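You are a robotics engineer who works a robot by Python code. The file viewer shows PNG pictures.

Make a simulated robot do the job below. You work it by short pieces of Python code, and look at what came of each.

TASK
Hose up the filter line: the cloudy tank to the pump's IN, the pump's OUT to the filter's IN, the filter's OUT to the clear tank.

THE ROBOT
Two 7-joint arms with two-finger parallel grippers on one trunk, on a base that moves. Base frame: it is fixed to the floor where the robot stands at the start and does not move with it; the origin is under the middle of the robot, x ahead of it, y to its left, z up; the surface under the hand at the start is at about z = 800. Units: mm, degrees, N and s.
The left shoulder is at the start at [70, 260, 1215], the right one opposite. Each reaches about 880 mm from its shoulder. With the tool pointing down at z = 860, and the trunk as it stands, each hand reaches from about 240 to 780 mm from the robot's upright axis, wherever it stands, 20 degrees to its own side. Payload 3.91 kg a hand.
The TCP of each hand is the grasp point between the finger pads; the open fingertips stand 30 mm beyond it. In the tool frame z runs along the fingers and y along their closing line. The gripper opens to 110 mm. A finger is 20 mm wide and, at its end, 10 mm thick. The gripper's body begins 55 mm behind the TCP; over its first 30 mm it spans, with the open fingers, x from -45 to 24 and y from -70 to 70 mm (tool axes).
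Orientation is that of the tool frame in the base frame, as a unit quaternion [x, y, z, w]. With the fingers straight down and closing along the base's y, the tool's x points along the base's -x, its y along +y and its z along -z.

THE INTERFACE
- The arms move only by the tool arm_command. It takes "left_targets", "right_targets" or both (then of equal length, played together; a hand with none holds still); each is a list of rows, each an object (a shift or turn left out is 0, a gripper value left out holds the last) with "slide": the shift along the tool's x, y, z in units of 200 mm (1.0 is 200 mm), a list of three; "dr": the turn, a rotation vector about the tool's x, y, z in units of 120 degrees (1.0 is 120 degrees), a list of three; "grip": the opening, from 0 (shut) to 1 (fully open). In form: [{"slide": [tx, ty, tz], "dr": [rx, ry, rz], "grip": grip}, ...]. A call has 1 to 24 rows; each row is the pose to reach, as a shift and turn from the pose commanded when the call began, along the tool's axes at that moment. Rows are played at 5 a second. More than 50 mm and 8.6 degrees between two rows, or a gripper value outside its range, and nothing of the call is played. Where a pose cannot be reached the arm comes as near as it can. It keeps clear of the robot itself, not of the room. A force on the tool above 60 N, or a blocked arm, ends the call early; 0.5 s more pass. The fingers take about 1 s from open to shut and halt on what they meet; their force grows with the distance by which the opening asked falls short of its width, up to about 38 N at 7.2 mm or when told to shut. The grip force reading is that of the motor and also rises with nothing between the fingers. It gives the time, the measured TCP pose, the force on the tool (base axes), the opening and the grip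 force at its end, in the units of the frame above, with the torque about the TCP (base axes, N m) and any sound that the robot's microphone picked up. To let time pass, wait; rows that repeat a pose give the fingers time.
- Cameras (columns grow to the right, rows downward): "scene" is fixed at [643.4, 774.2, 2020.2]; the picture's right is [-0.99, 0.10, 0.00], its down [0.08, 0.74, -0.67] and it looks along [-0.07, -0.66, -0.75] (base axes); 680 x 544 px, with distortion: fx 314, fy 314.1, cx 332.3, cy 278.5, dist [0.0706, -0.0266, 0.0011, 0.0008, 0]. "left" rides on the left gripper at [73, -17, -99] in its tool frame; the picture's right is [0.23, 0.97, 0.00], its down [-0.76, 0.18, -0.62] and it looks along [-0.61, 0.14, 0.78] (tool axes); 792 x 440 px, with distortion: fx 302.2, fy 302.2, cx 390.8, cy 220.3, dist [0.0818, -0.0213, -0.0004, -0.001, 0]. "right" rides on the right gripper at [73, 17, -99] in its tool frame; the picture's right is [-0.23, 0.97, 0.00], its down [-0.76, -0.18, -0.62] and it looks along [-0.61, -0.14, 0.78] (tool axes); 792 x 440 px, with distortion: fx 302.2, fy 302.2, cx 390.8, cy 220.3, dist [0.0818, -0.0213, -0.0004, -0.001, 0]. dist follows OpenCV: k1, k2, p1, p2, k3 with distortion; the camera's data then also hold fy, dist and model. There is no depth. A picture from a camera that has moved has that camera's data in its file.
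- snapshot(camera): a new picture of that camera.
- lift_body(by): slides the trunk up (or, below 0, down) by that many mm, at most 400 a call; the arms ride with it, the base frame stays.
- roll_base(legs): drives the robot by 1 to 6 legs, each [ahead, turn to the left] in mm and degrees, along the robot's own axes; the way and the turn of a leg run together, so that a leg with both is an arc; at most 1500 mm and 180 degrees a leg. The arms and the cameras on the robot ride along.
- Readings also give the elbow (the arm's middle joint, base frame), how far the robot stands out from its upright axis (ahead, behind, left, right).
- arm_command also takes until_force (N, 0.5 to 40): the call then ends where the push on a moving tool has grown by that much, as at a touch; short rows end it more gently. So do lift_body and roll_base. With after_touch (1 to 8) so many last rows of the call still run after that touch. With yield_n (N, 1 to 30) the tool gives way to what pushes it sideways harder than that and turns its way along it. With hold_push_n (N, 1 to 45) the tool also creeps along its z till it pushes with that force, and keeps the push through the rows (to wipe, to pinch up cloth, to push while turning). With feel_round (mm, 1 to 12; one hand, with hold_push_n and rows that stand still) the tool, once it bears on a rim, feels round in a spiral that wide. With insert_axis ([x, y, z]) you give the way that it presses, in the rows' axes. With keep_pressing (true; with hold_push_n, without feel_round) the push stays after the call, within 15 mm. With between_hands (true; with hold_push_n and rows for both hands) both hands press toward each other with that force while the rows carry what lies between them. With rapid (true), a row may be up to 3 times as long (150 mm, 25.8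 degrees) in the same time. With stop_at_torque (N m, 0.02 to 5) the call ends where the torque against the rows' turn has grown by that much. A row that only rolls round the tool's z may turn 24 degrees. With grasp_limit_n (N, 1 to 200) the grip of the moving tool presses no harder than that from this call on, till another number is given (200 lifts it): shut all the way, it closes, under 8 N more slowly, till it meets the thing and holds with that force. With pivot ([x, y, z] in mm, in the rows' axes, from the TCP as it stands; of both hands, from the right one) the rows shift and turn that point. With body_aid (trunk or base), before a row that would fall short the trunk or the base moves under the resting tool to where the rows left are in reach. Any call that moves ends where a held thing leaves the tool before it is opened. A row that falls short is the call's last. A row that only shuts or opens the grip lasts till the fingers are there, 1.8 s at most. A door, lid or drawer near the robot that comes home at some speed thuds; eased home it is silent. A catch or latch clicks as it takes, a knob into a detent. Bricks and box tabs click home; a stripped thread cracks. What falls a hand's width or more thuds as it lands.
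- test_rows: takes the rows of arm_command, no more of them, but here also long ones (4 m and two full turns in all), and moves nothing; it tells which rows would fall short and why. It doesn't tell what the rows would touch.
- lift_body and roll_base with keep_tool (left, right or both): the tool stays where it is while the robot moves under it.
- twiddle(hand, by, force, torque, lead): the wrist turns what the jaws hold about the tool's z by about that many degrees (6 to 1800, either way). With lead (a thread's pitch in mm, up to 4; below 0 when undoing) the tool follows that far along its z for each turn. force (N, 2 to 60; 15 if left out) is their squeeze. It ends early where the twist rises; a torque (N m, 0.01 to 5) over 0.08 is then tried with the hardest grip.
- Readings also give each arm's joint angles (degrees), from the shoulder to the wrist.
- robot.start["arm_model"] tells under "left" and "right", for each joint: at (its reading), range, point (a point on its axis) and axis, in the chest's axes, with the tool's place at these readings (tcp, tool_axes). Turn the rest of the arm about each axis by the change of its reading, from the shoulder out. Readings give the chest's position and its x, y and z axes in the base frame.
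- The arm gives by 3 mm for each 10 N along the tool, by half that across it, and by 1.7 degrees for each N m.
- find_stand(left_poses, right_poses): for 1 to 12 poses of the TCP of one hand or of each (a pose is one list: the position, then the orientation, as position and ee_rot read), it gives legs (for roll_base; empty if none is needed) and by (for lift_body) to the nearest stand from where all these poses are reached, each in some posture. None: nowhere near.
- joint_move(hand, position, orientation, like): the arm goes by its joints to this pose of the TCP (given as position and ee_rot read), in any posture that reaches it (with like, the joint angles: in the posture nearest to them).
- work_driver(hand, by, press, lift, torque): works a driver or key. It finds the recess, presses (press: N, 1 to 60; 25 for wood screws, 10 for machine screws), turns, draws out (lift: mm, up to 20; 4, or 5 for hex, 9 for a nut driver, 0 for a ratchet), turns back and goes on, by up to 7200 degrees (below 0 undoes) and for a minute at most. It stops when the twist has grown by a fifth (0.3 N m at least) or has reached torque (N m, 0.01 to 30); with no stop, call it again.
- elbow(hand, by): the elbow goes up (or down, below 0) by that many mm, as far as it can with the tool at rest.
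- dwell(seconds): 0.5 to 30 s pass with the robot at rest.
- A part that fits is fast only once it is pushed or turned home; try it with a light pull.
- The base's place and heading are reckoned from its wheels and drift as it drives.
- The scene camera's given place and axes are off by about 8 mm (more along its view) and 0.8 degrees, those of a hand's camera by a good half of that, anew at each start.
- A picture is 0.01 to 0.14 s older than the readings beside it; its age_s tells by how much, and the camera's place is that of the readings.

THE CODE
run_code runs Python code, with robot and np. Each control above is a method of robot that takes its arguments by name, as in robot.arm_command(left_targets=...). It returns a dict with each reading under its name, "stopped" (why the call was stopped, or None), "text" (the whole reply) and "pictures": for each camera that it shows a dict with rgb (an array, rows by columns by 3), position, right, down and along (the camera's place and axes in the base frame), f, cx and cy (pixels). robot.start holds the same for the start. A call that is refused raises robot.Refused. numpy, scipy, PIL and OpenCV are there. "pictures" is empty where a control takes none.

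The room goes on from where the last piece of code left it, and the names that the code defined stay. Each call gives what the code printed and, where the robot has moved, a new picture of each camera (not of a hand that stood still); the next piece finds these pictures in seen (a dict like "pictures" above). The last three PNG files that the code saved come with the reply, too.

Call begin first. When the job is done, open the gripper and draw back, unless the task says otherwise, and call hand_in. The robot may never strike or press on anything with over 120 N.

Request:
begin()

```text
The code runs in /workdir/runs/start0.
t: 0.0
left_position: [530.6, 345.4, 1271.0]
left_ee_rot: [0.0, 1.0, 0.0, 0.0]
left_ft_force: [0.7, -0.4, -0.3]
left_wrist_torque: [0.01, -0.01, -0.03]
left_grip_width: 109.9
left_gripper_force: 0.0
left_joint angles: [147.1, 23.7, -141.0, 79.5, -83.6, 52.5, 124.7]
left_elbow: [282.5, 397.2, 1499.2]
right_position: [452.0, -68.4, 1287.4]
right_ee_rot: [-0.001, 1.0, 0.0, 0.0]
right_ft_force: [-0.1, -0.6, -0.2]
right_wrist_torque: [0.0, 0.01, 0.0]
right_grip_width: 109.9
right_gripper_force: 0.1
right_joint angles: [143.4, 6.2, -106.4, 88.7, -83.6, 53.2, 167.4]
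right_elbow: [302.4, -272.8, 1515.8]
trunk travel left (down, up): [-725.0, 215.0]
robot x, y, heading: [-3.4, -1.3, 0.1]
stands out: [583.0, 284.0, 477.0, 338.0]
chest position: [0.3, -0.4, 1216.2]
chest axes: [[1.0, 0.0, -0.0002], [0.0, 1.0, -0.0001], [0.0002, 0.0001, 1.0]]
at 0 s; pictures: scene, right, left
```

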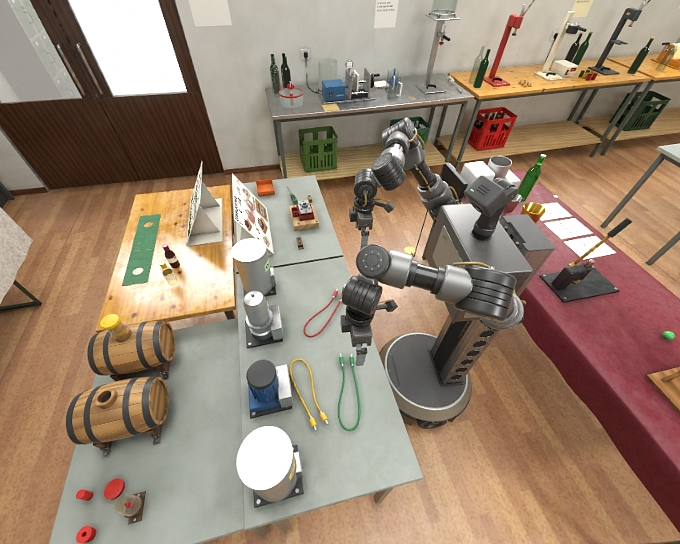

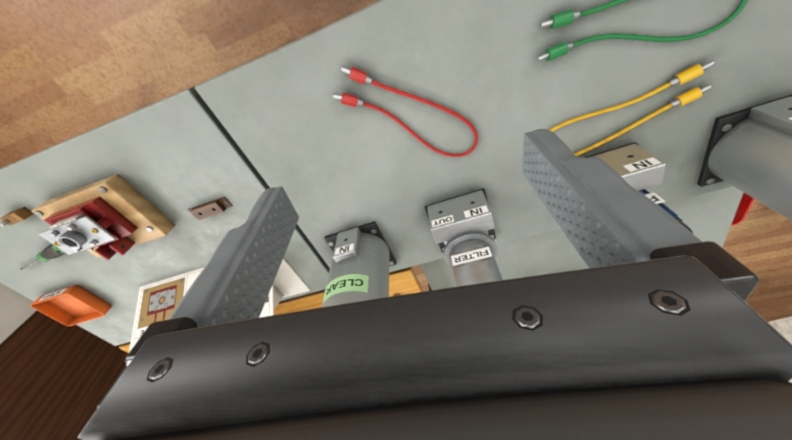

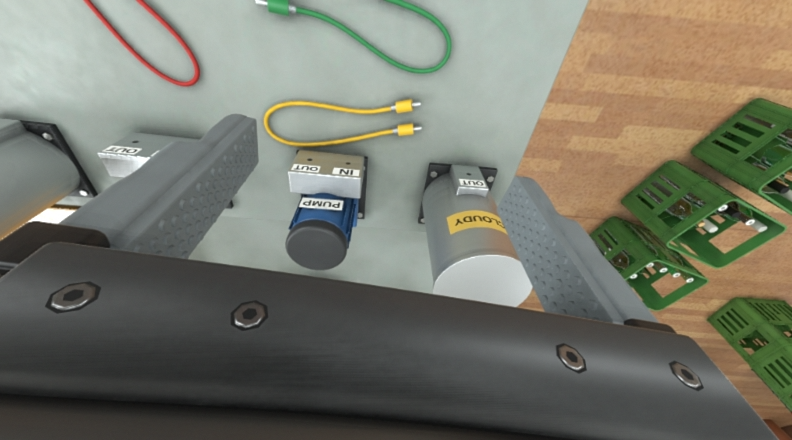

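```python
import numpy as np, cv2, os
from PIL import Image
from scipy.spatial.transform import Rotation as R
print(robot.start.keys())
for k,v in robot.start['pictures'].items():
    print(k,{a:(b if a!='rgb' else b.shape) for a,b in v.items()})
print(robot.start['arm_model'])
def save(img,name,crop=None,s=2):
    a=img['rgb'] if isinstance(img,dict) else img
    if crop is not None:
        x0,y0,x1,y1=crop; a=a[y0:y1,x0:x1]
    a=cv2.resize(np.ascontiguousarray(a),None,fx=s,fy=s,interpolation=cv2.INTER_CUBIC)
    Image.fromarray(a).save(name)
P=robot.start['pictures']
save(P['scene'],'a.png',(200,200,440,520),4)
save(P['left'],'b.png',(200,0,600,320),3)
save(P['right'],'c.png',(280,0,792,320),3)
print(os.getcwd())
```

```text
dict_keys(['stopped', 'text', 't', 'left_position', 'left_ee_rot', 'left_ft_force', 'left_wrist_torque', 'left_grip_width', 'left_gripper_force', 'left_joint angles', 'left_elbow', 'right_position', 'right_ee_rot', 'right_ft_force', 'right_wrist_torque', 'right_grip_width', 'right_gripper_force', 'right_joint angles', 'right_elbow', 'trunk travel left (down, up)', 'robot x, y, heading', 'stands out', 'chest position', 'chest axes', 'pictures', 'arm_model'])
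scene {'position': array([ 643.4,  774.2, 2020.2]), 'right': array([-0.9948,  0.1018,  0.    ]), 'down': array([ 0.0759,  0.7416, -0.6666]), 'along': array([-0.0679, -0.6631, -0.7454]), 'f': 314.0, 'cx': 332.3, 'cy': 278.5, 'fy': 314.1, 'dist': array([ 0.0706, -0.0266,  0.0011,  0.0008,  0.    ]), 'model': 'radial', 'age_s': 0.097, 'rgb': (544, 680, 3)}
right {'position': array([ 379.5,  -51.4, 1386.5]), 'right': array([0.2283, 0.9736, 0.0022]), 'down': array([ 0.7614, -0.1799,  0.6228]), 'along': array([ 0.6068, -0.1405, -0.7824]), 'f': 302.2, 'cx': 390.8, 'cy': 220.3, 'fy': 302.2, 'dist': array([ 0.0818, -0.0213, -0.0004, -0.001 ,  0.    ]), 'model': 'radial', 'age_s': 0.043, 'rgb': (440, 792, 3)}
left {'position': array([ 456.6,  330.3, 1369.6]), 'right': array([-0.2261,  0.9741,  0.0025]), 'down': array([0.7621, 0.1753, 0.6232]), 'along': array([ 0.6066,  0.1429, -0.7821]), 'f': 302.2, 'cx': 390.8, 'cy': 220.3, 'fy': 302.2, 'dist': array([ 0.0818, -0.0213, -0.0004, -0.001 ,  0.    ]), 'model': 'radial', 'age_s': 0.045, 'rgb': (440, 792, 3)}
{'left': {'at': [147.05, 23.7, -140.99, 79.53, -83.65, 52.54, 124.71], 'range': [[-66.0, 170.0], [-23.0, 147.0], [-147.0, 147.0], [2.0, 144.0], [-84.0, 84.0], [-115.0, 115.0], [-172.0, 172.0]], 'point': [[69.8, 187.7, 0.1], [69.8, 260.0, 0.1], [126.3, 305.6, 87.4], [282.7, 394.2, 284.4], [494.6, 295.1, 293.5], [529.7, 345.7, 246.3], [529.7, 345.7, 191.3]], 'axis': [[0.0, -1.0, -0.0001], [-0.8393, -0.0001, 0.5437], [-0.4979, -0.4018, -0.7685], [0.3585, 0.7116, -0.6043], [-0.346, -0.4999, -0.7939], [-0.822, 0.5694, -0.0003], [-0.0003, 0.0, 1.0]], 'slides': [False, False, False, False, False, False, False], 'tcp': [529.7, 345.7, 56.3], 'tool_axes': [[-1.0, 0.0001, -0.0003], [0.0001, 1.0, 0.0], [0.0003, 0.0, -1.0]]}, 'right': {'at': [143.43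, 6.21, -106.4, 88.67, -83.65, 53.15, 167.44], 'range': [[-66.0, 170.0], [-23.0, 147.0], [-147.0, 147.0], [2.0, 144.0], [-84.0, 84.0], [-115.0, 115.0], [-172.0, 172.0]], 'point': [[69.8, -187.9, 0.1], [69.8, -260.3, 0.1], [137.0, -272.6, 90.7], [302.8, -271.7, 299.6], [391.1, -55.1, 309.1], [451.7, -68.6, 262.6], [451.7, -68.5, 207.6]], 'axis': [[0.0, -1.0, -0.0001], [0.8033, 0.0001, -0.5956], [0.5921, -0.1083, 0.7985], [-0.7524, 0.2807, 0.5959], [0.5852, -0.1305, 0.8003], [0.2173, 0.9761, 0.0003], [0.0002, 0.0002, -1.0]], 'slides': [False, False, False, False, False, False, False], 'tcp': [451.7, -68.5, 72.6], 'tool_axes': [[-1.0, -0.0001, -0.0002], [-0.0001, 1.0, 0.0002], [0.0002, 0.0002, -1.0]]}}
/workdir/runs/start0
at 0 s; pictures: a.png, b.png, c.png
```

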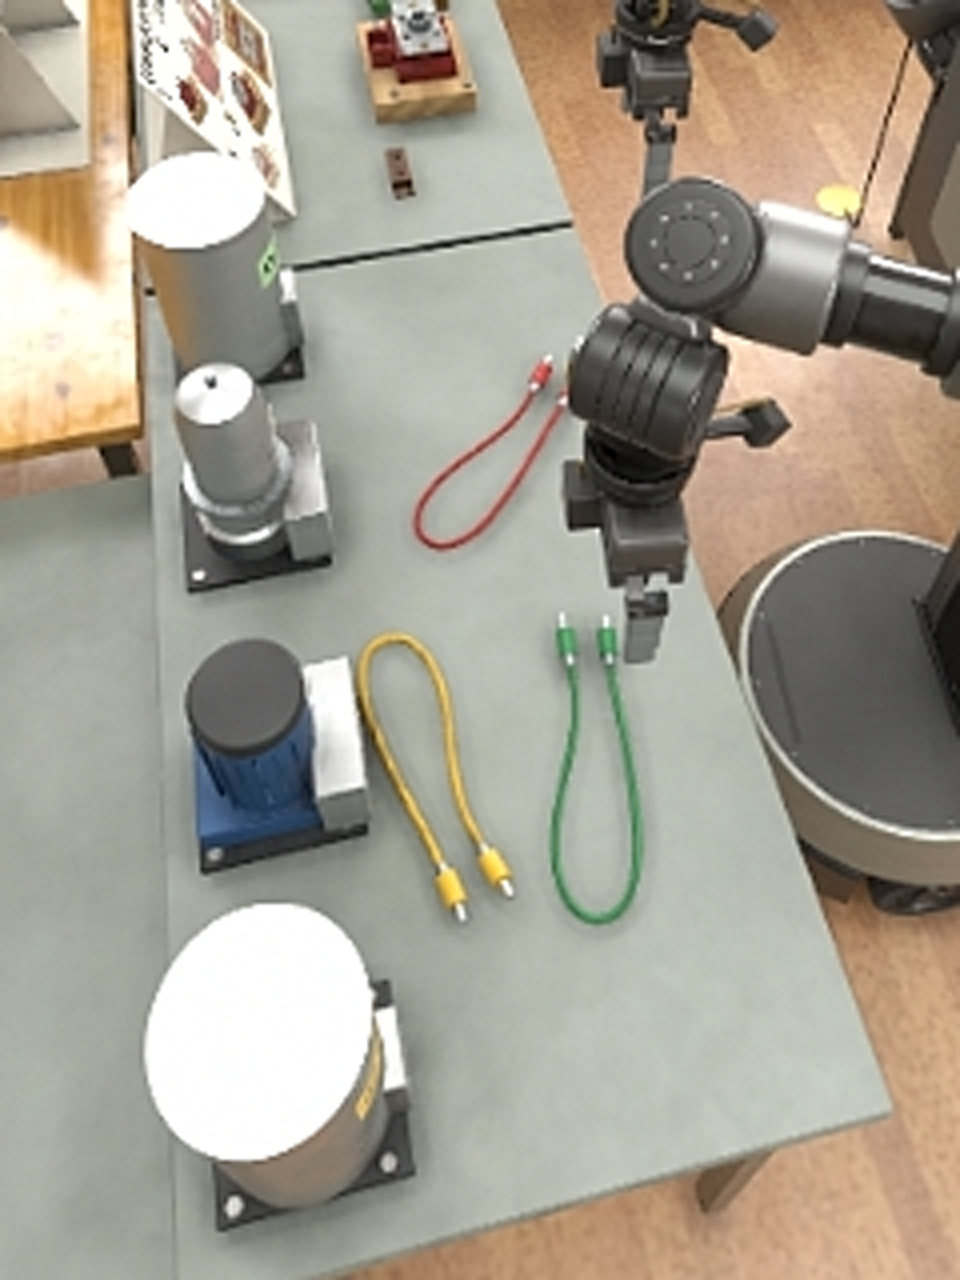

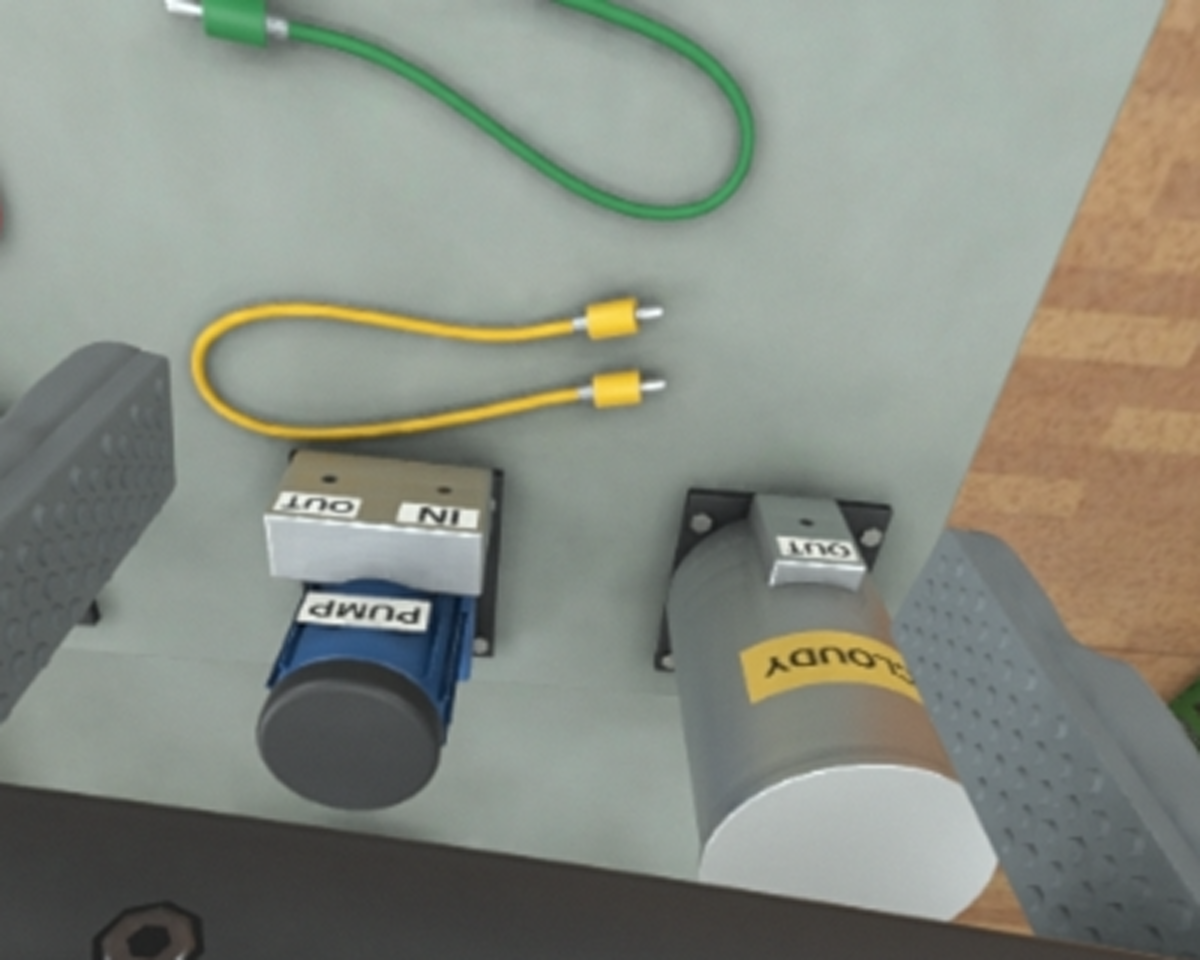

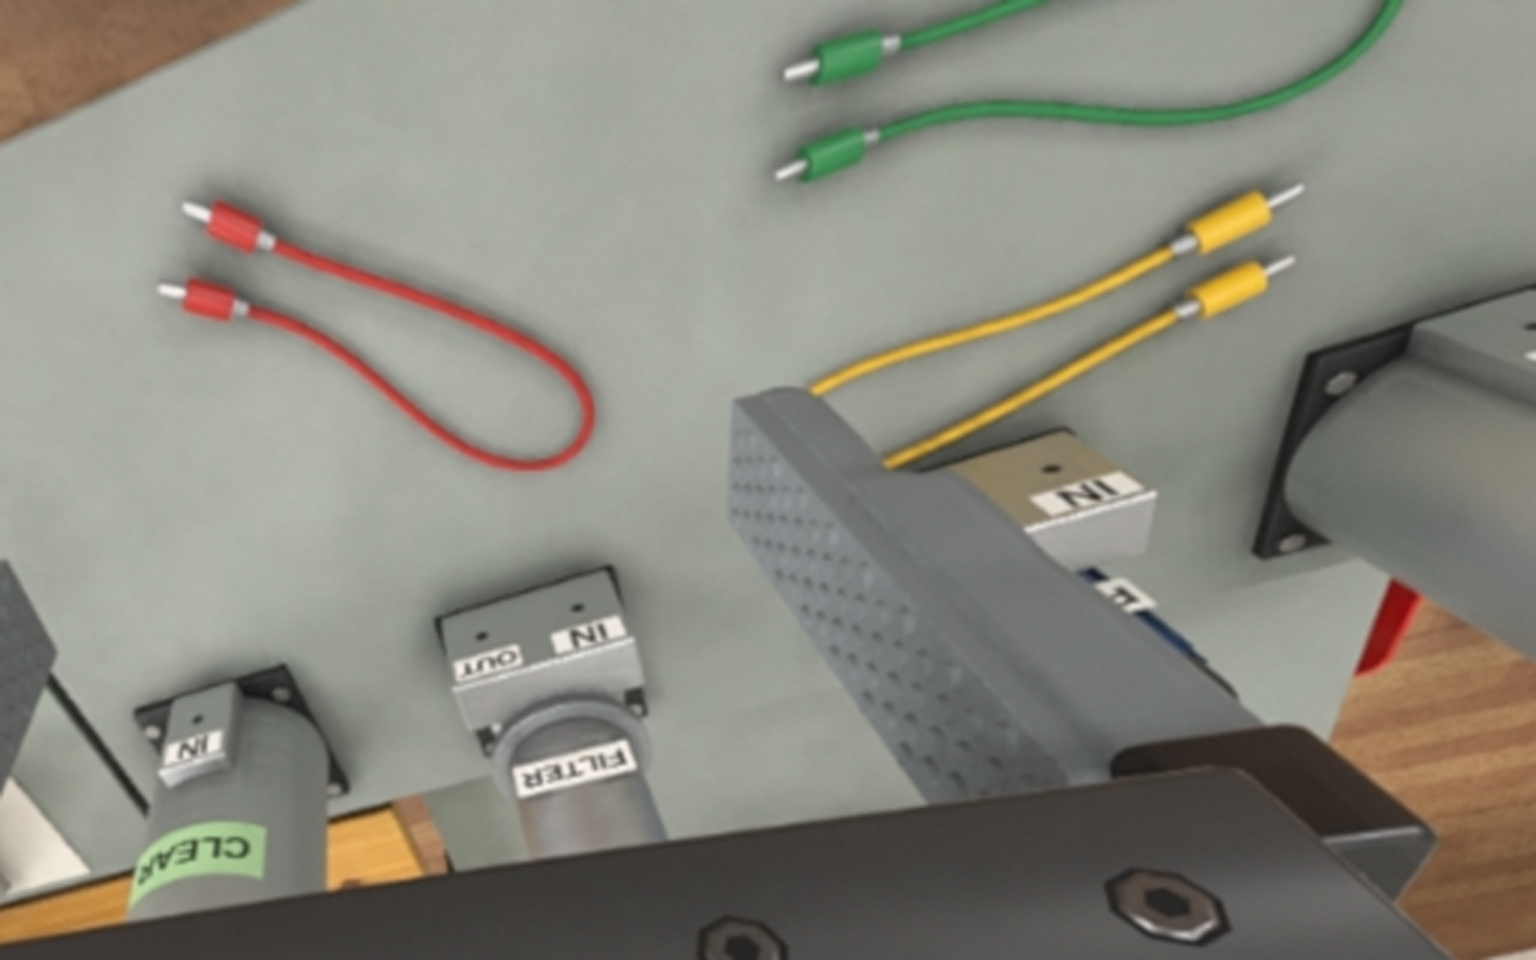

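```python
def Kd(c):
    K=np.array([[c['f'],0,c['cx']],[0,c.get('fy',c['f']),c['cy']],[0,0,1.]])
    return K,np.array(c.get('dist',np.zeros(5)),float)
def camR(c):
    M=np.array([c['right'],c['down'],c['along']],float).T
    u,s,vt=np.linalg.svd(M); return u@vt
def ray(c,uv):
    K,d=Kd(c)
    p=cv2.undistortPointsIter(np.array(uv,float).reshape(1,1,2),K,d,None,None,(cv2.TERM_CRITERIA_COUNT|cv2.TERM_CRITERIA_EPS,100,1e-9)).ravel()
    v=camR(c)@np.array([p[0],p[1],1.]); return np.array(c['position'],float),v/np.linalg.norm(v)
def onz(c,uv,z):
    o,v=ray(c,uv); return o+v*(z-o[2])/v[2]
def onplane(c,uv,p0,n):
    o,v=ray(c,uv); return o+v*np.dot(np.array(p0)-o,n)/np.dot(v,n)
def proj(c,X):
    K,d=Kd(c); X=np.atleast_2d(np.array(X,float))
    Y=(X-c['position'])@camR(c)
    p,_=cv2.projectPoints(Y,np.zeros(3),np.zeros(3),K,d); return p.reshape(-1,2).squeeze()
def tri(obs):
    A=np.zeros((3,3));b=np.zeros(3)
    rs=[ray(c,uv) for c,uv in obs]
    for o,v in rs:
        M=np.eye(3)-np.outer(v,v);A+=M;b+=M@o
    X=np.linalg.solve(A,b)
    return X,[round(float(np.linalg.norm(np.cross(X-o,v))),2) for o,v in rs]
np.set_printoptions(precision=1,suppress=True)
L0,R0,S0=P['left'],P['right'],P['scene']
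l=lambda x,y:(200+(x+.5)/3-.5,(y+.5)/3-.5)
r=lambda x,y:(280+(x+.5)/3-.5,(y+.5)/3-.5)
s=lambda x,y:(200+(x+.5)/4-.5,200+(y+.5)/4-.5)
print('pump in',tri([(L0,l(444,490)),(R0,r(1051,468))]))
print('y tip1',tri([(L0,l(662,312)),(R0,r(1303,188)),(S0,s(510,897))]))
print('y tip2',tri([(L0,l(665,384)),(R0,r(1293,260)),(S0,s(463,920))]))
print('g tip',tri([(L0,l(167,4)),(R0,r(777,177)),(S0,s(562,613))]))
for nm,pts in dict(red=[(184,207),(265,240),(400,290),(530,345),(590,410),(530,467),(450,440),(330,345),(242,308),(160,289)],
  green=[(785,75),(890,43),(777,177),(870,137)]).items():
    print(nm,np.array([onz(R0,r(*p),808) for p in pts]))
for nm,p in dict(pout=l(329,479),pin=l(444,490),cl=l(807,522)).items():
    print(nm,[onz(L0,p,z) for z in (840,860)])
for nm,p in dict(fin=r(577,607),fout=r(482,636),clr=r(197,719)).items():
    print(nm,[onz(R0,p,z) for z in (840,860)])
```

```text
pump in (array([735.9, 314. , 865. ]), [1.6, 1.6])
y tip1 (array([615.5, 413.4, 841.1]), [8.1, 2.94, 10.72])
y tip2 (array([657.1, 427.3, 836. ]), [9.04, 3.34, 12.01])
g tip (array([538.8, 151.2, 844.9]), [10.13, 1.58, 11.48])
red [[ 483.6 -162.4  808. ]
 [ 510.4 -122.   808. ]
 [ 555.8  -49.7  808. ]
 [ 607.5   24.2  808. ]
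 [ 659.8   58.8  808. ]
 [ 691.5   16.7  808. ]
 [ 658.8  -34.2  808. ]
 [ 578.   -98.8  808. ]
 [ 544.  -146.4  808. ]
 [ 522.4 -191.6  808. ]]
green [[499.9 165.2 808. ]
 [499.2 215.3 808. ]
 [548.  165.4 808. ]
 [540.6 211.8 808. ]]
pout [array([757.1, 241.5, 840. ]), array([745.7, 244.8, 860. ])]
pin [array([747.8, 313.5, 840. ]), array([736.8, 314.2, 860. ])]
cl [array([717.5, 551. , 840. ]), array([707.6, 542.6, 860. ])]
fin [array([794.4,  35.7, 840. ]), array([779.2,  32.5, 860. ])]
fout [array([804.8, -35.1, 840. ]), array([789.2, -35.6, 860. ])]
clr [array([ 835.4, -270.4,  840. ]), array([ 818.8, -262.3,  860. ])]
at 0 s; pictures: none, as the robot has not moved
```

```python
state=dict(robot.start)
def upd(res):
    global state
    for k,v in res.items():
        if k!='pictures': state[k]=v
    return res
def pose(h):
    return np.array(state[h+'_position'],float),R.from_quat(state[h+'_ee_rot'])
def ori(yaw,tilt,roll=0):
    a=np.radians(tilt)
    M=np.array([[-np.cos(a),0,-np.sin(a)],[0,1,0],[np.sin(a),0,-np.cos(a)]]).T
    return R.from_euler('z',yaw,degrees=True)*R.from_matrix(M)*R.from_euler('z',roll,degrees=True)
def mkrows(h,wps,step=40,astep=7.5,grip=None,start=None):
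    p0,r0=start or pose(h); rows=[]; pa,ra=p0,r0
    for p1,r1 in wps:
        p1=np.array(p1,float); r1=ra if r1 is None else r1
        dv=(ra.inv()*r1).as_rotvec()
        n=max(1,int(np.ceil(max(np.linalg.norm(p1-pa)/step,np.degrees(np.linalg.norm(dv))/astep))))
        for i in range(1,n+1):
            p=pa+(p1-pa)*i/n; rr=ra*R.from_rotvec(dv*i/n)
            row={'slide':(r0.inv().apply(p-p0)/200).tolist(),'dr':(np.degrees((r0.inv()*rr).as_rotvec())/120).tolist()}
            if grip is not None: row['grip']=grip
            rows.append(row)
        pa,ra=p1,r1
    return rows
def brief(res,h):
    print(h,'t',res['t'],'pos',res[h+'_position'],'F',res[h+'_ft_force'],'T',res[h+'_wrist_torque'],'w',res[h+'_grip_width'],'gf',res[h+'_gripper_force'],'stop',res['stopped'])
    extra=[ln for ln in res['text'].split('\n') if not ln.startswith(('t:','left_','right_','trunk','robot x','stands','chest'))]
    if extra: print('   ',extra)
def test(h,wps,**k):
    rows=mkrows(h,wps,step=150,astep=25)
    res=robot.test_rows(**{h+'_targets':rows}); print(res['text'])
    return res
def move(h,wps,step=40,astep=7.5,grip=None,quiet=False,**kw):
    rows=mkrows(h,wps,step,astep,grip)
    assert len(rows)<=24,len(rows)
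    res=upd(robot.arm_command(**{h+'_targets':rows},**kw))
    if not quiet:
        brief(res,h)
        p,rr=pose(h); r1=wps[-1][1]
        print('   err',p-np.array(wps[-1][0]), '' if r1 is None else round(np.degrees((rr.inv()*r1).magnitude()),2),'q',res[h+'_joint angles'],'elb',res[h+'_elbow'])
    return res
shots=[]
def snap(h):
    res=upd(robot.snapshot(camera=h)); c=dict(res['pictures'][h])
    if h!='scene':
        c['tp'],c['tr']=pose(h)
    c['hand']=h; shots.append(c); c['id']=len(shots)-1
    return c
test('left',[((560,380,1020),ori(8,25))])
test('right',[((620,-100,1020),ori(8,25))])
```

```text
every row is in reach
every row is in reach
at 0 s; pictures: scene
```

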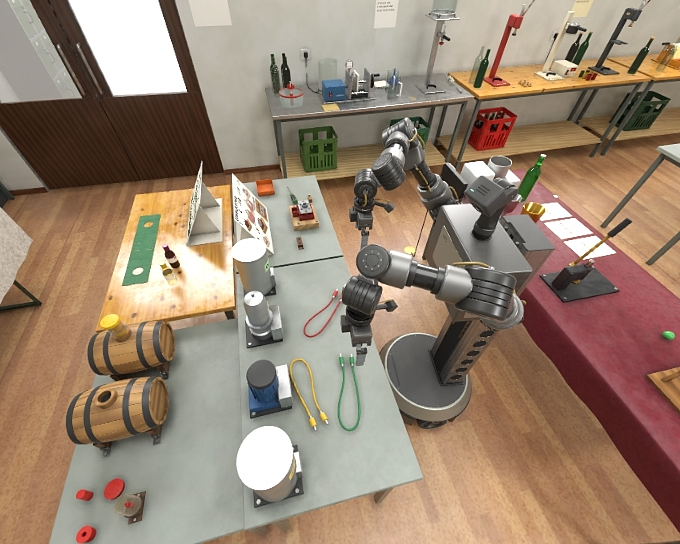

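```python
move('left',[((540,380,1040),ori(8,15))])
move('right',[((600,-130,1040),ori(8,15))])
cL1=snap('left'); cR1=snap('right')
save(cL1,'a.png',None,2); save(cR1,'b.png',None,2)
```

```text
left t 1.8 pos [538.8, 380.3, 1040.7] F [-0.3, 0.2, -0.6] T [0.04, 0.01, 0.01] w 109.9 gf 0.1 stop None
    ["left joints allow a turn about the tool's z of: [330.0, -10.0]"]
   err [-1.2  0.3  0.7] 0.22 q [124.8, 48.2, -127.3, 110.1, -66.9, 3.9, 156.3] elb [304.0, 525.7, 1353.4]
right t 4.0 pos [600.4, -130.6, 1038.5] F [0.7, 1.2, 0.6] T [-0.02, -0.02, 0.0] w 109.9 gf 0.0 stop None
    ["right joints allow a turn about the tool's z of: [10.0, -340.0]"]
   err [ 0.4 -0.6 -1.5] 0.28 q [116.4, 14.5, -119.7, 94.1, -60.7, 9.9, 161.6] elb [409.8, -329.4, 1367.2]
at 4 s; pictures: scene, right, left, a.png, b.png
```

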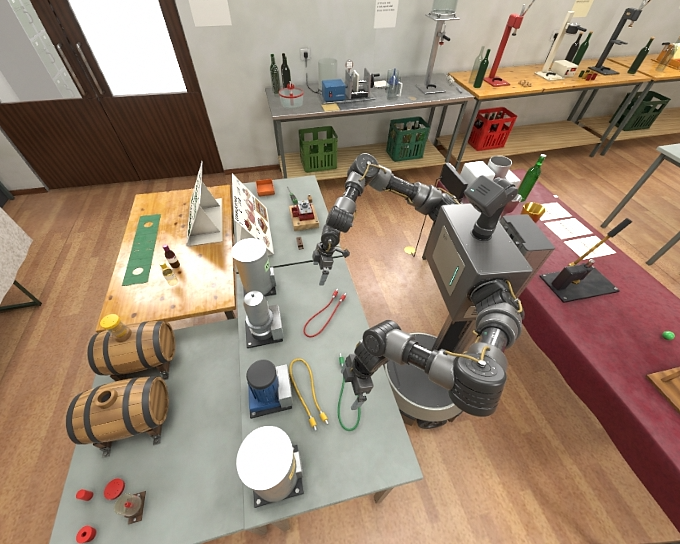

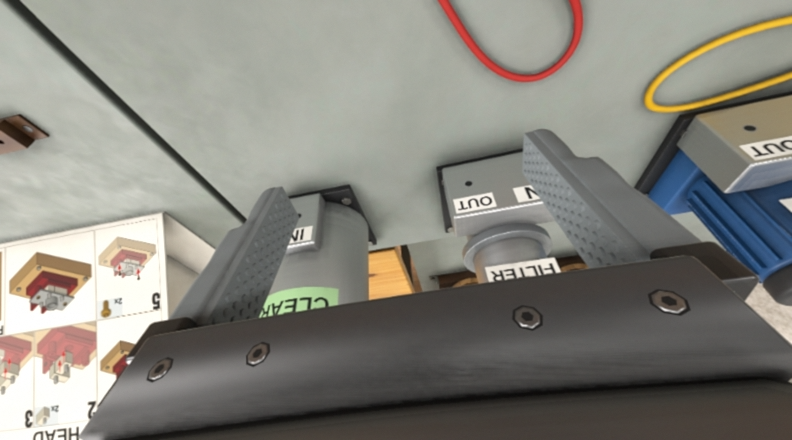

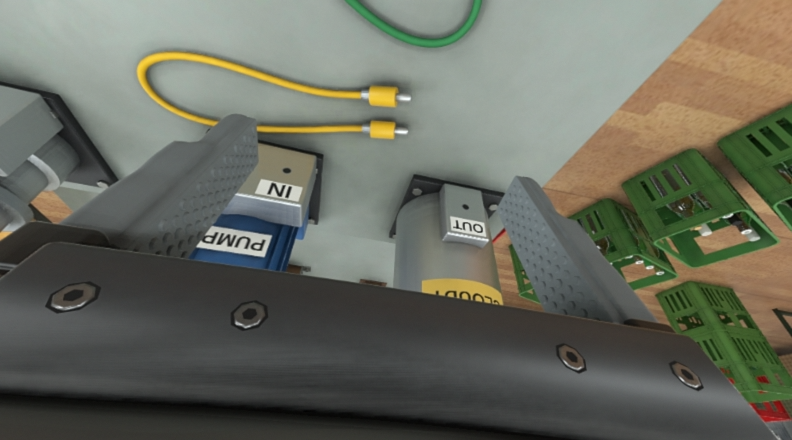

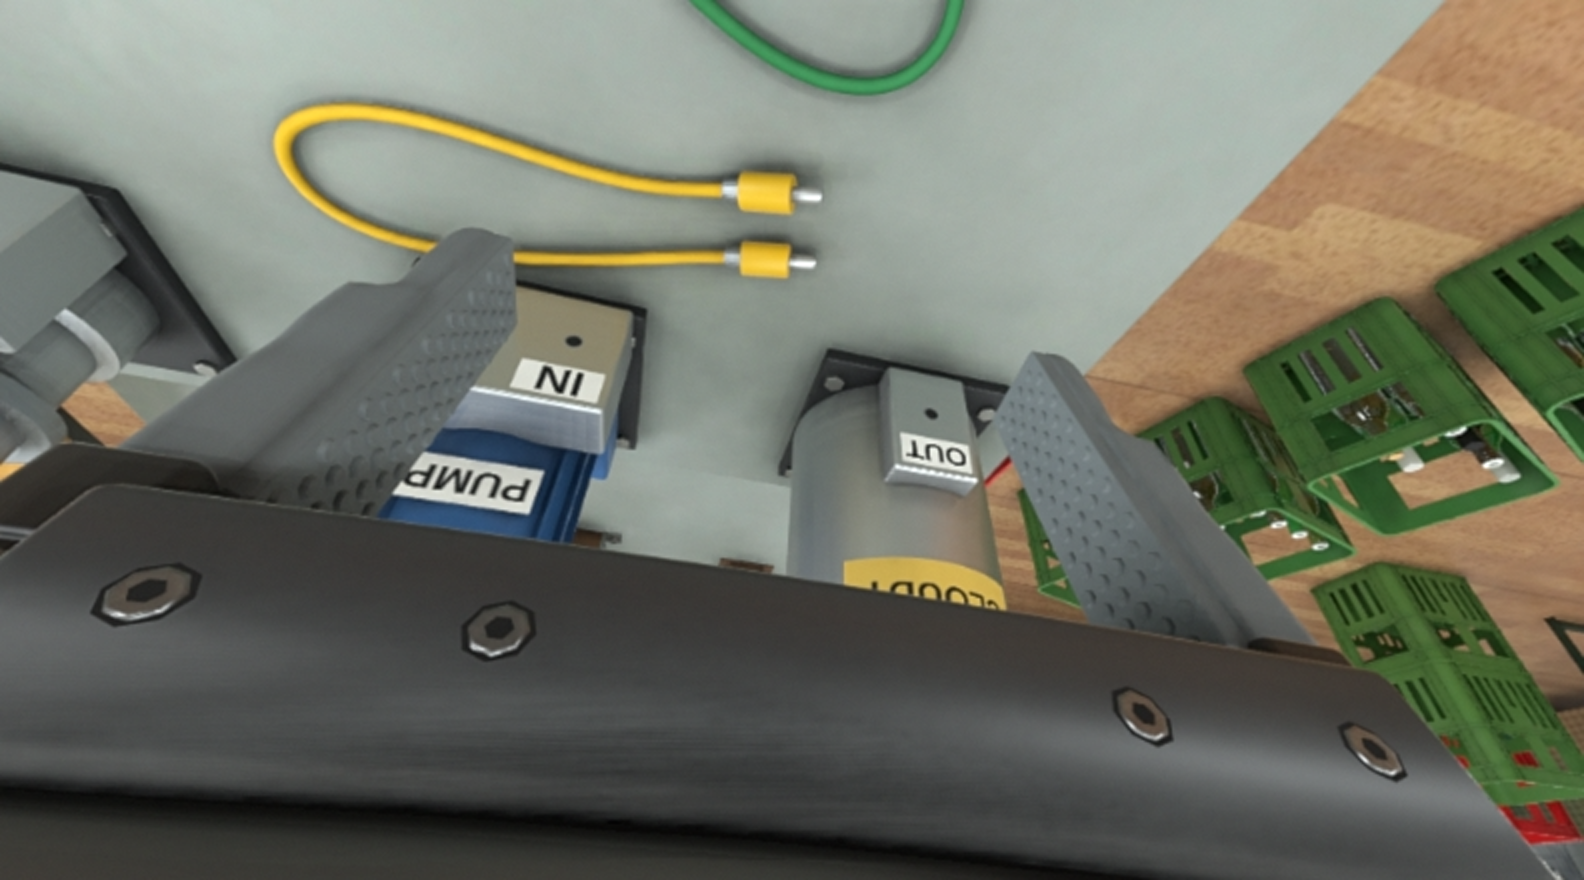

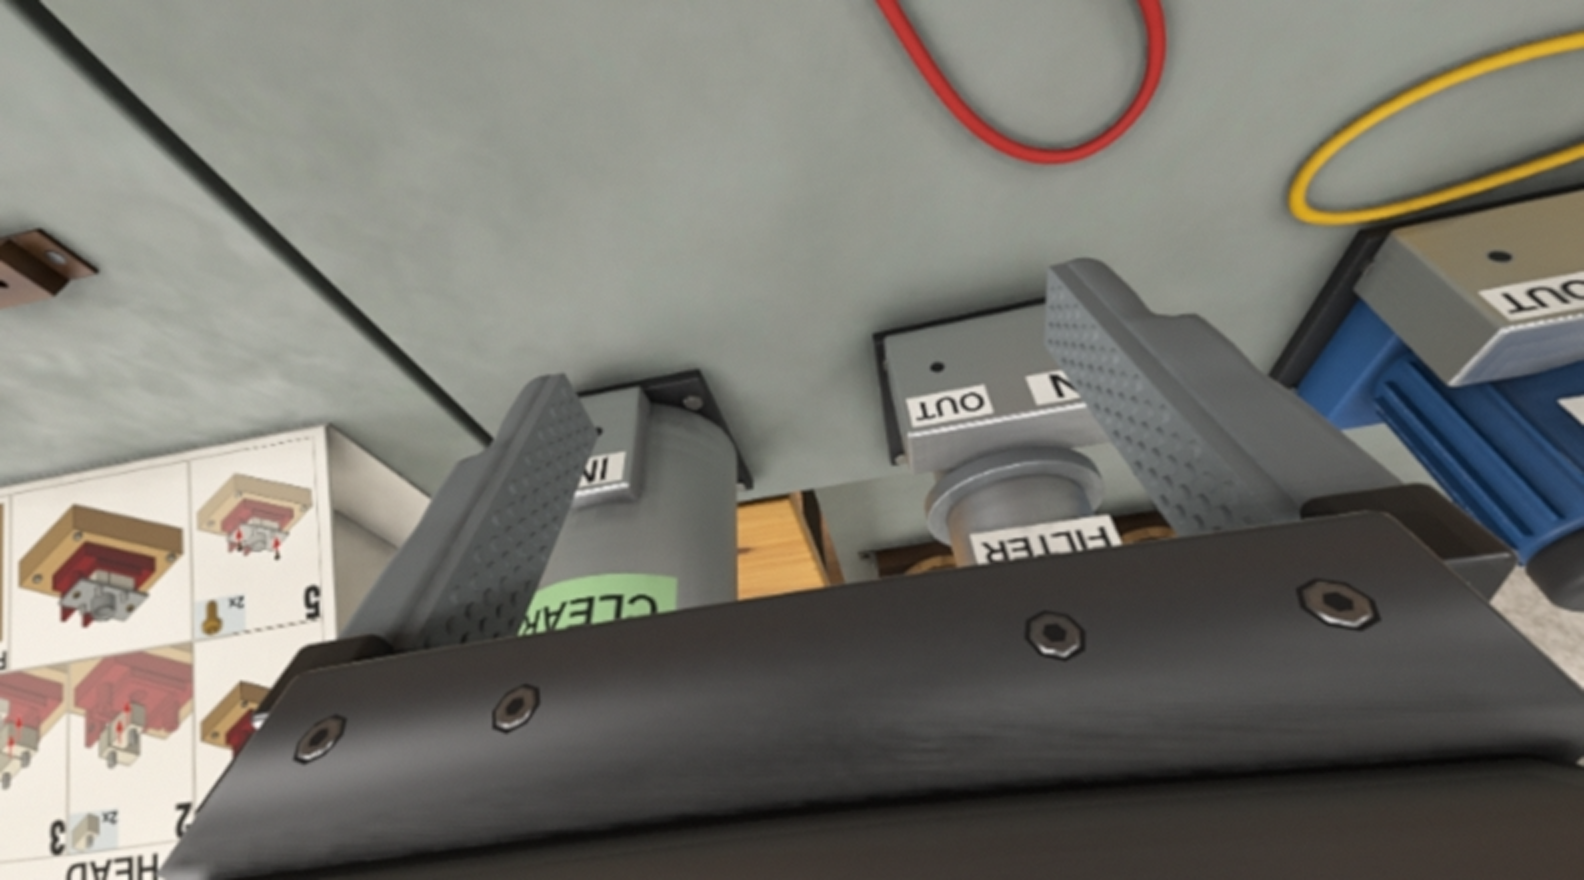

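```python
views=[cL1,cR1]
for p,o in [((540,520,960),ori(8,20)),((560,440,1000),ori(-20,5)),((590,290,950),ori(8,20)),((580,200,1000),ori(0,0)),((560,330,960),ori(-35,20))]:
    move('left',[(p,o)]); robot.dwell(seconds=0.5); views.append(snap('left'))
move('left',[((520,400,1050),ori(0,10))])
for p,o in [((640,0,950),ori(8,20)),((640,-100,990),ori(35,10)),((670,-270,950),ori(8,20)),((620,-200,1020),ori(10,0)),((580,60,980),ori(40,20))]:
    move('right',[(p,o)]); robot.dwell(seconds=0.5); views.append(snap('right'))
def sheet(cs,name,cols=2,s=1,flip=False):
    ims=[np.ascontiguousarray(c['rgb'][::-1,::-1] if flip else c['rgb']).copy() for c in cs]
    for im,c in zip(ims,cs): cv2.putText(im,str(c.get('id','')),(5,430),0,0.8,(255,255,0),2)
    while len(ims)%cols: ims.append(np.zeros_like(ims[0]))
    a=np.vstack([np.hstack(ims[i:i+cols]) for i in range(0,len(ims),cols)])
    save(a,name,None,s)
sheet([c for c in views if c['hand']=='left'],'a.png'); sheet([c for c in views if c['hand']=='right'],'b.png')
```

```text
left t 5.7 pos [542.6, 520.2, 957.8] F [0.3, -0.8, 0.4] T [0.0, -0.02, 0.02] w 109.9 gf 0.0 stop None
    ["left joints allow a turn about the tool's z of: [300.0, -40.0]"]
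   err [ 2.6  0.2 -2.2] 0.13 q [110.9, 66.2, -121.6, 97.8, -61.0, -5.9, 128.0] elb [240.4, 594.3, 1260.2]
left t 7.8 pos [558.3, 439.0, 1000.3] F [-0.2, 0.2, -0.1] T [0.02, 0.0, -0.03] w 109.9 gf 0.0 stop None
    ["left joints allow a turn about the tool's z of: [280.0, -60.0]"]
   err [-1.7 -1.   0.3] 0.29 q [113.4, 50.2, -120.5, 89.0, -73.2, 13.5, 108.0] elb [317.0, 533.9, 1301.6]
left t 9.9 pos [590.2, 290.1, 950.6] F [-0.6, 0.0, 0.7] T [-0.02, 0.0, 0.03] w 109.9 gf 0.0 stop None
    ["left joints allow a turn about the tool's z of: [340.0, -10.0]"]
   err [0.2 0.1 0.6] 0.49 q [102.3, 37.3, -113.9, 102.5, -65.6, -13.1, 161.4] elb [382.0, 468.3, 1270.6]
left t 11.4 pos [581.0, 197.2, 1002.1] F [-0.3, -0.2, 0.7] T [0.02, 0.0, 0.01] w 109.9 gf 0.1 stop None
    ["left joints allow a turn about the tool's z of: [340.0, -20.0]"]
   err [ 1.  -2.8  2.1] 0.5 q [108.9, 20.6, -115.0, 86.8, -72.9, 18.8, 155.5] elb [418.9, 367.5, 1322.8]
left t 13.7 pos [560.0, 329.9, 960.1] F [0.4, -0.5, 0.2] T [0.03, 0.01, 0.0] w 109.9 gf 0.0 stop None
    ["left joints allow a turn about the tool's z of: [280.0, -60.0]"]
   err [ 0.  -0.1  0.1] 0.37 q [107.8, 51.1, -119.8, 106.5, -52.5, -0.6, 109.1] elb [322.4, 539.8, 1280.5]
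left t 15.7 pos [519.6, 401.6, 1048.8] F [-0.6, 1.5, 0.4] T [0.01, -0.01, -0.01] w 109.9 gf 0.1 stop None
    ["left joints allow a turn about the tool's z of: [310.0, -30.0]"]
   err [-0.4  1.6 -1.2] 0.17 q [122.5, 53.1, -119.5, 107.6, -75.4, 9.3, 142.3] elb [289.7, 548.0, 1332.3]
right t 17.2 pos [637.7, 1.0, 950.6] F [0.1, -0.1, -0.8] T [0.0, 0.0, -0.01] w 109.9 gf 0.0 stop None
    ["right joints allow a turn about the tool's z of: [30.0, -350.0]"]
   err [-2.3  1.   0.6] 0.46 q [101.3, -3.5, -115.7, 72.1, -60.6, -0.1, 159.6] elb [438.9, -211.0, 1277.8]
right t 19.0 pos [640.3, -101.1, 990.3] F [0.0, 0.4, 0.4] T [0.0, 0.0, -0.02] w 109.9 gf 0.0 stop None
    ["right joints allow a turn about the tool's z of: [60.0, -310.0]"]
   err [ 0.3 -1.1  0.3] 0.49 q [107.3, 9.0, -119.0, 75.1, -59.4, 17.4, 124.4] elb [433.0, -293.0, 1312.8]
right t 21.1 pos [668.9, -269.3, 948.9] F [0.1, 0.2, 1.0] T [-0.03, 0.02, 0.04] w 109.9 gf 0.1 stop None
    ["right joints allow a turn about the tool's z of: [40.0, -320.0]"]
   err [-1.1  0.7 -1.1] 0.16 q [103.9, 29.1, -121.5, 83.0, -53.3, 0.3, 137.5] elb [407.4, -422.9, 1278.7]
right t 22.8 pos [620.6, -198.6, 1021.5] F [0.5, 0.1, 0.3] T [-0.02, 0.03, 0.02] w 109.9 gf 0.0 stop None
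    ["right joints allow a turn about the tool's z of: [40.0, -320.0]"]
   err [0.6 1.4 1.5] 0.27 q [111.4, 15.2, -121.0, 74.3, -71.3, 26.6, 138.0] elb [420.8, -334.6, 1331.7]
right t 25.2 pos [576.8, 57.7, 980.3] F [0.0, -0.6, 0.4] T [0.01, 0.02, 0.01] w 109.9 gf 0.1 stop None
    ["right joints allow a turn about the tool's z of: [40.0, -330.0]"]
   err [-3.2 -2.3  0.3] 0.27 q [105.2, -2.8, -112.7, 83.7, -54.7, 2.8, 139.3] elb [436.6, -213.0, 1305.2]
at 26 s; pictures: scene, right, left, a.png, b.png
```

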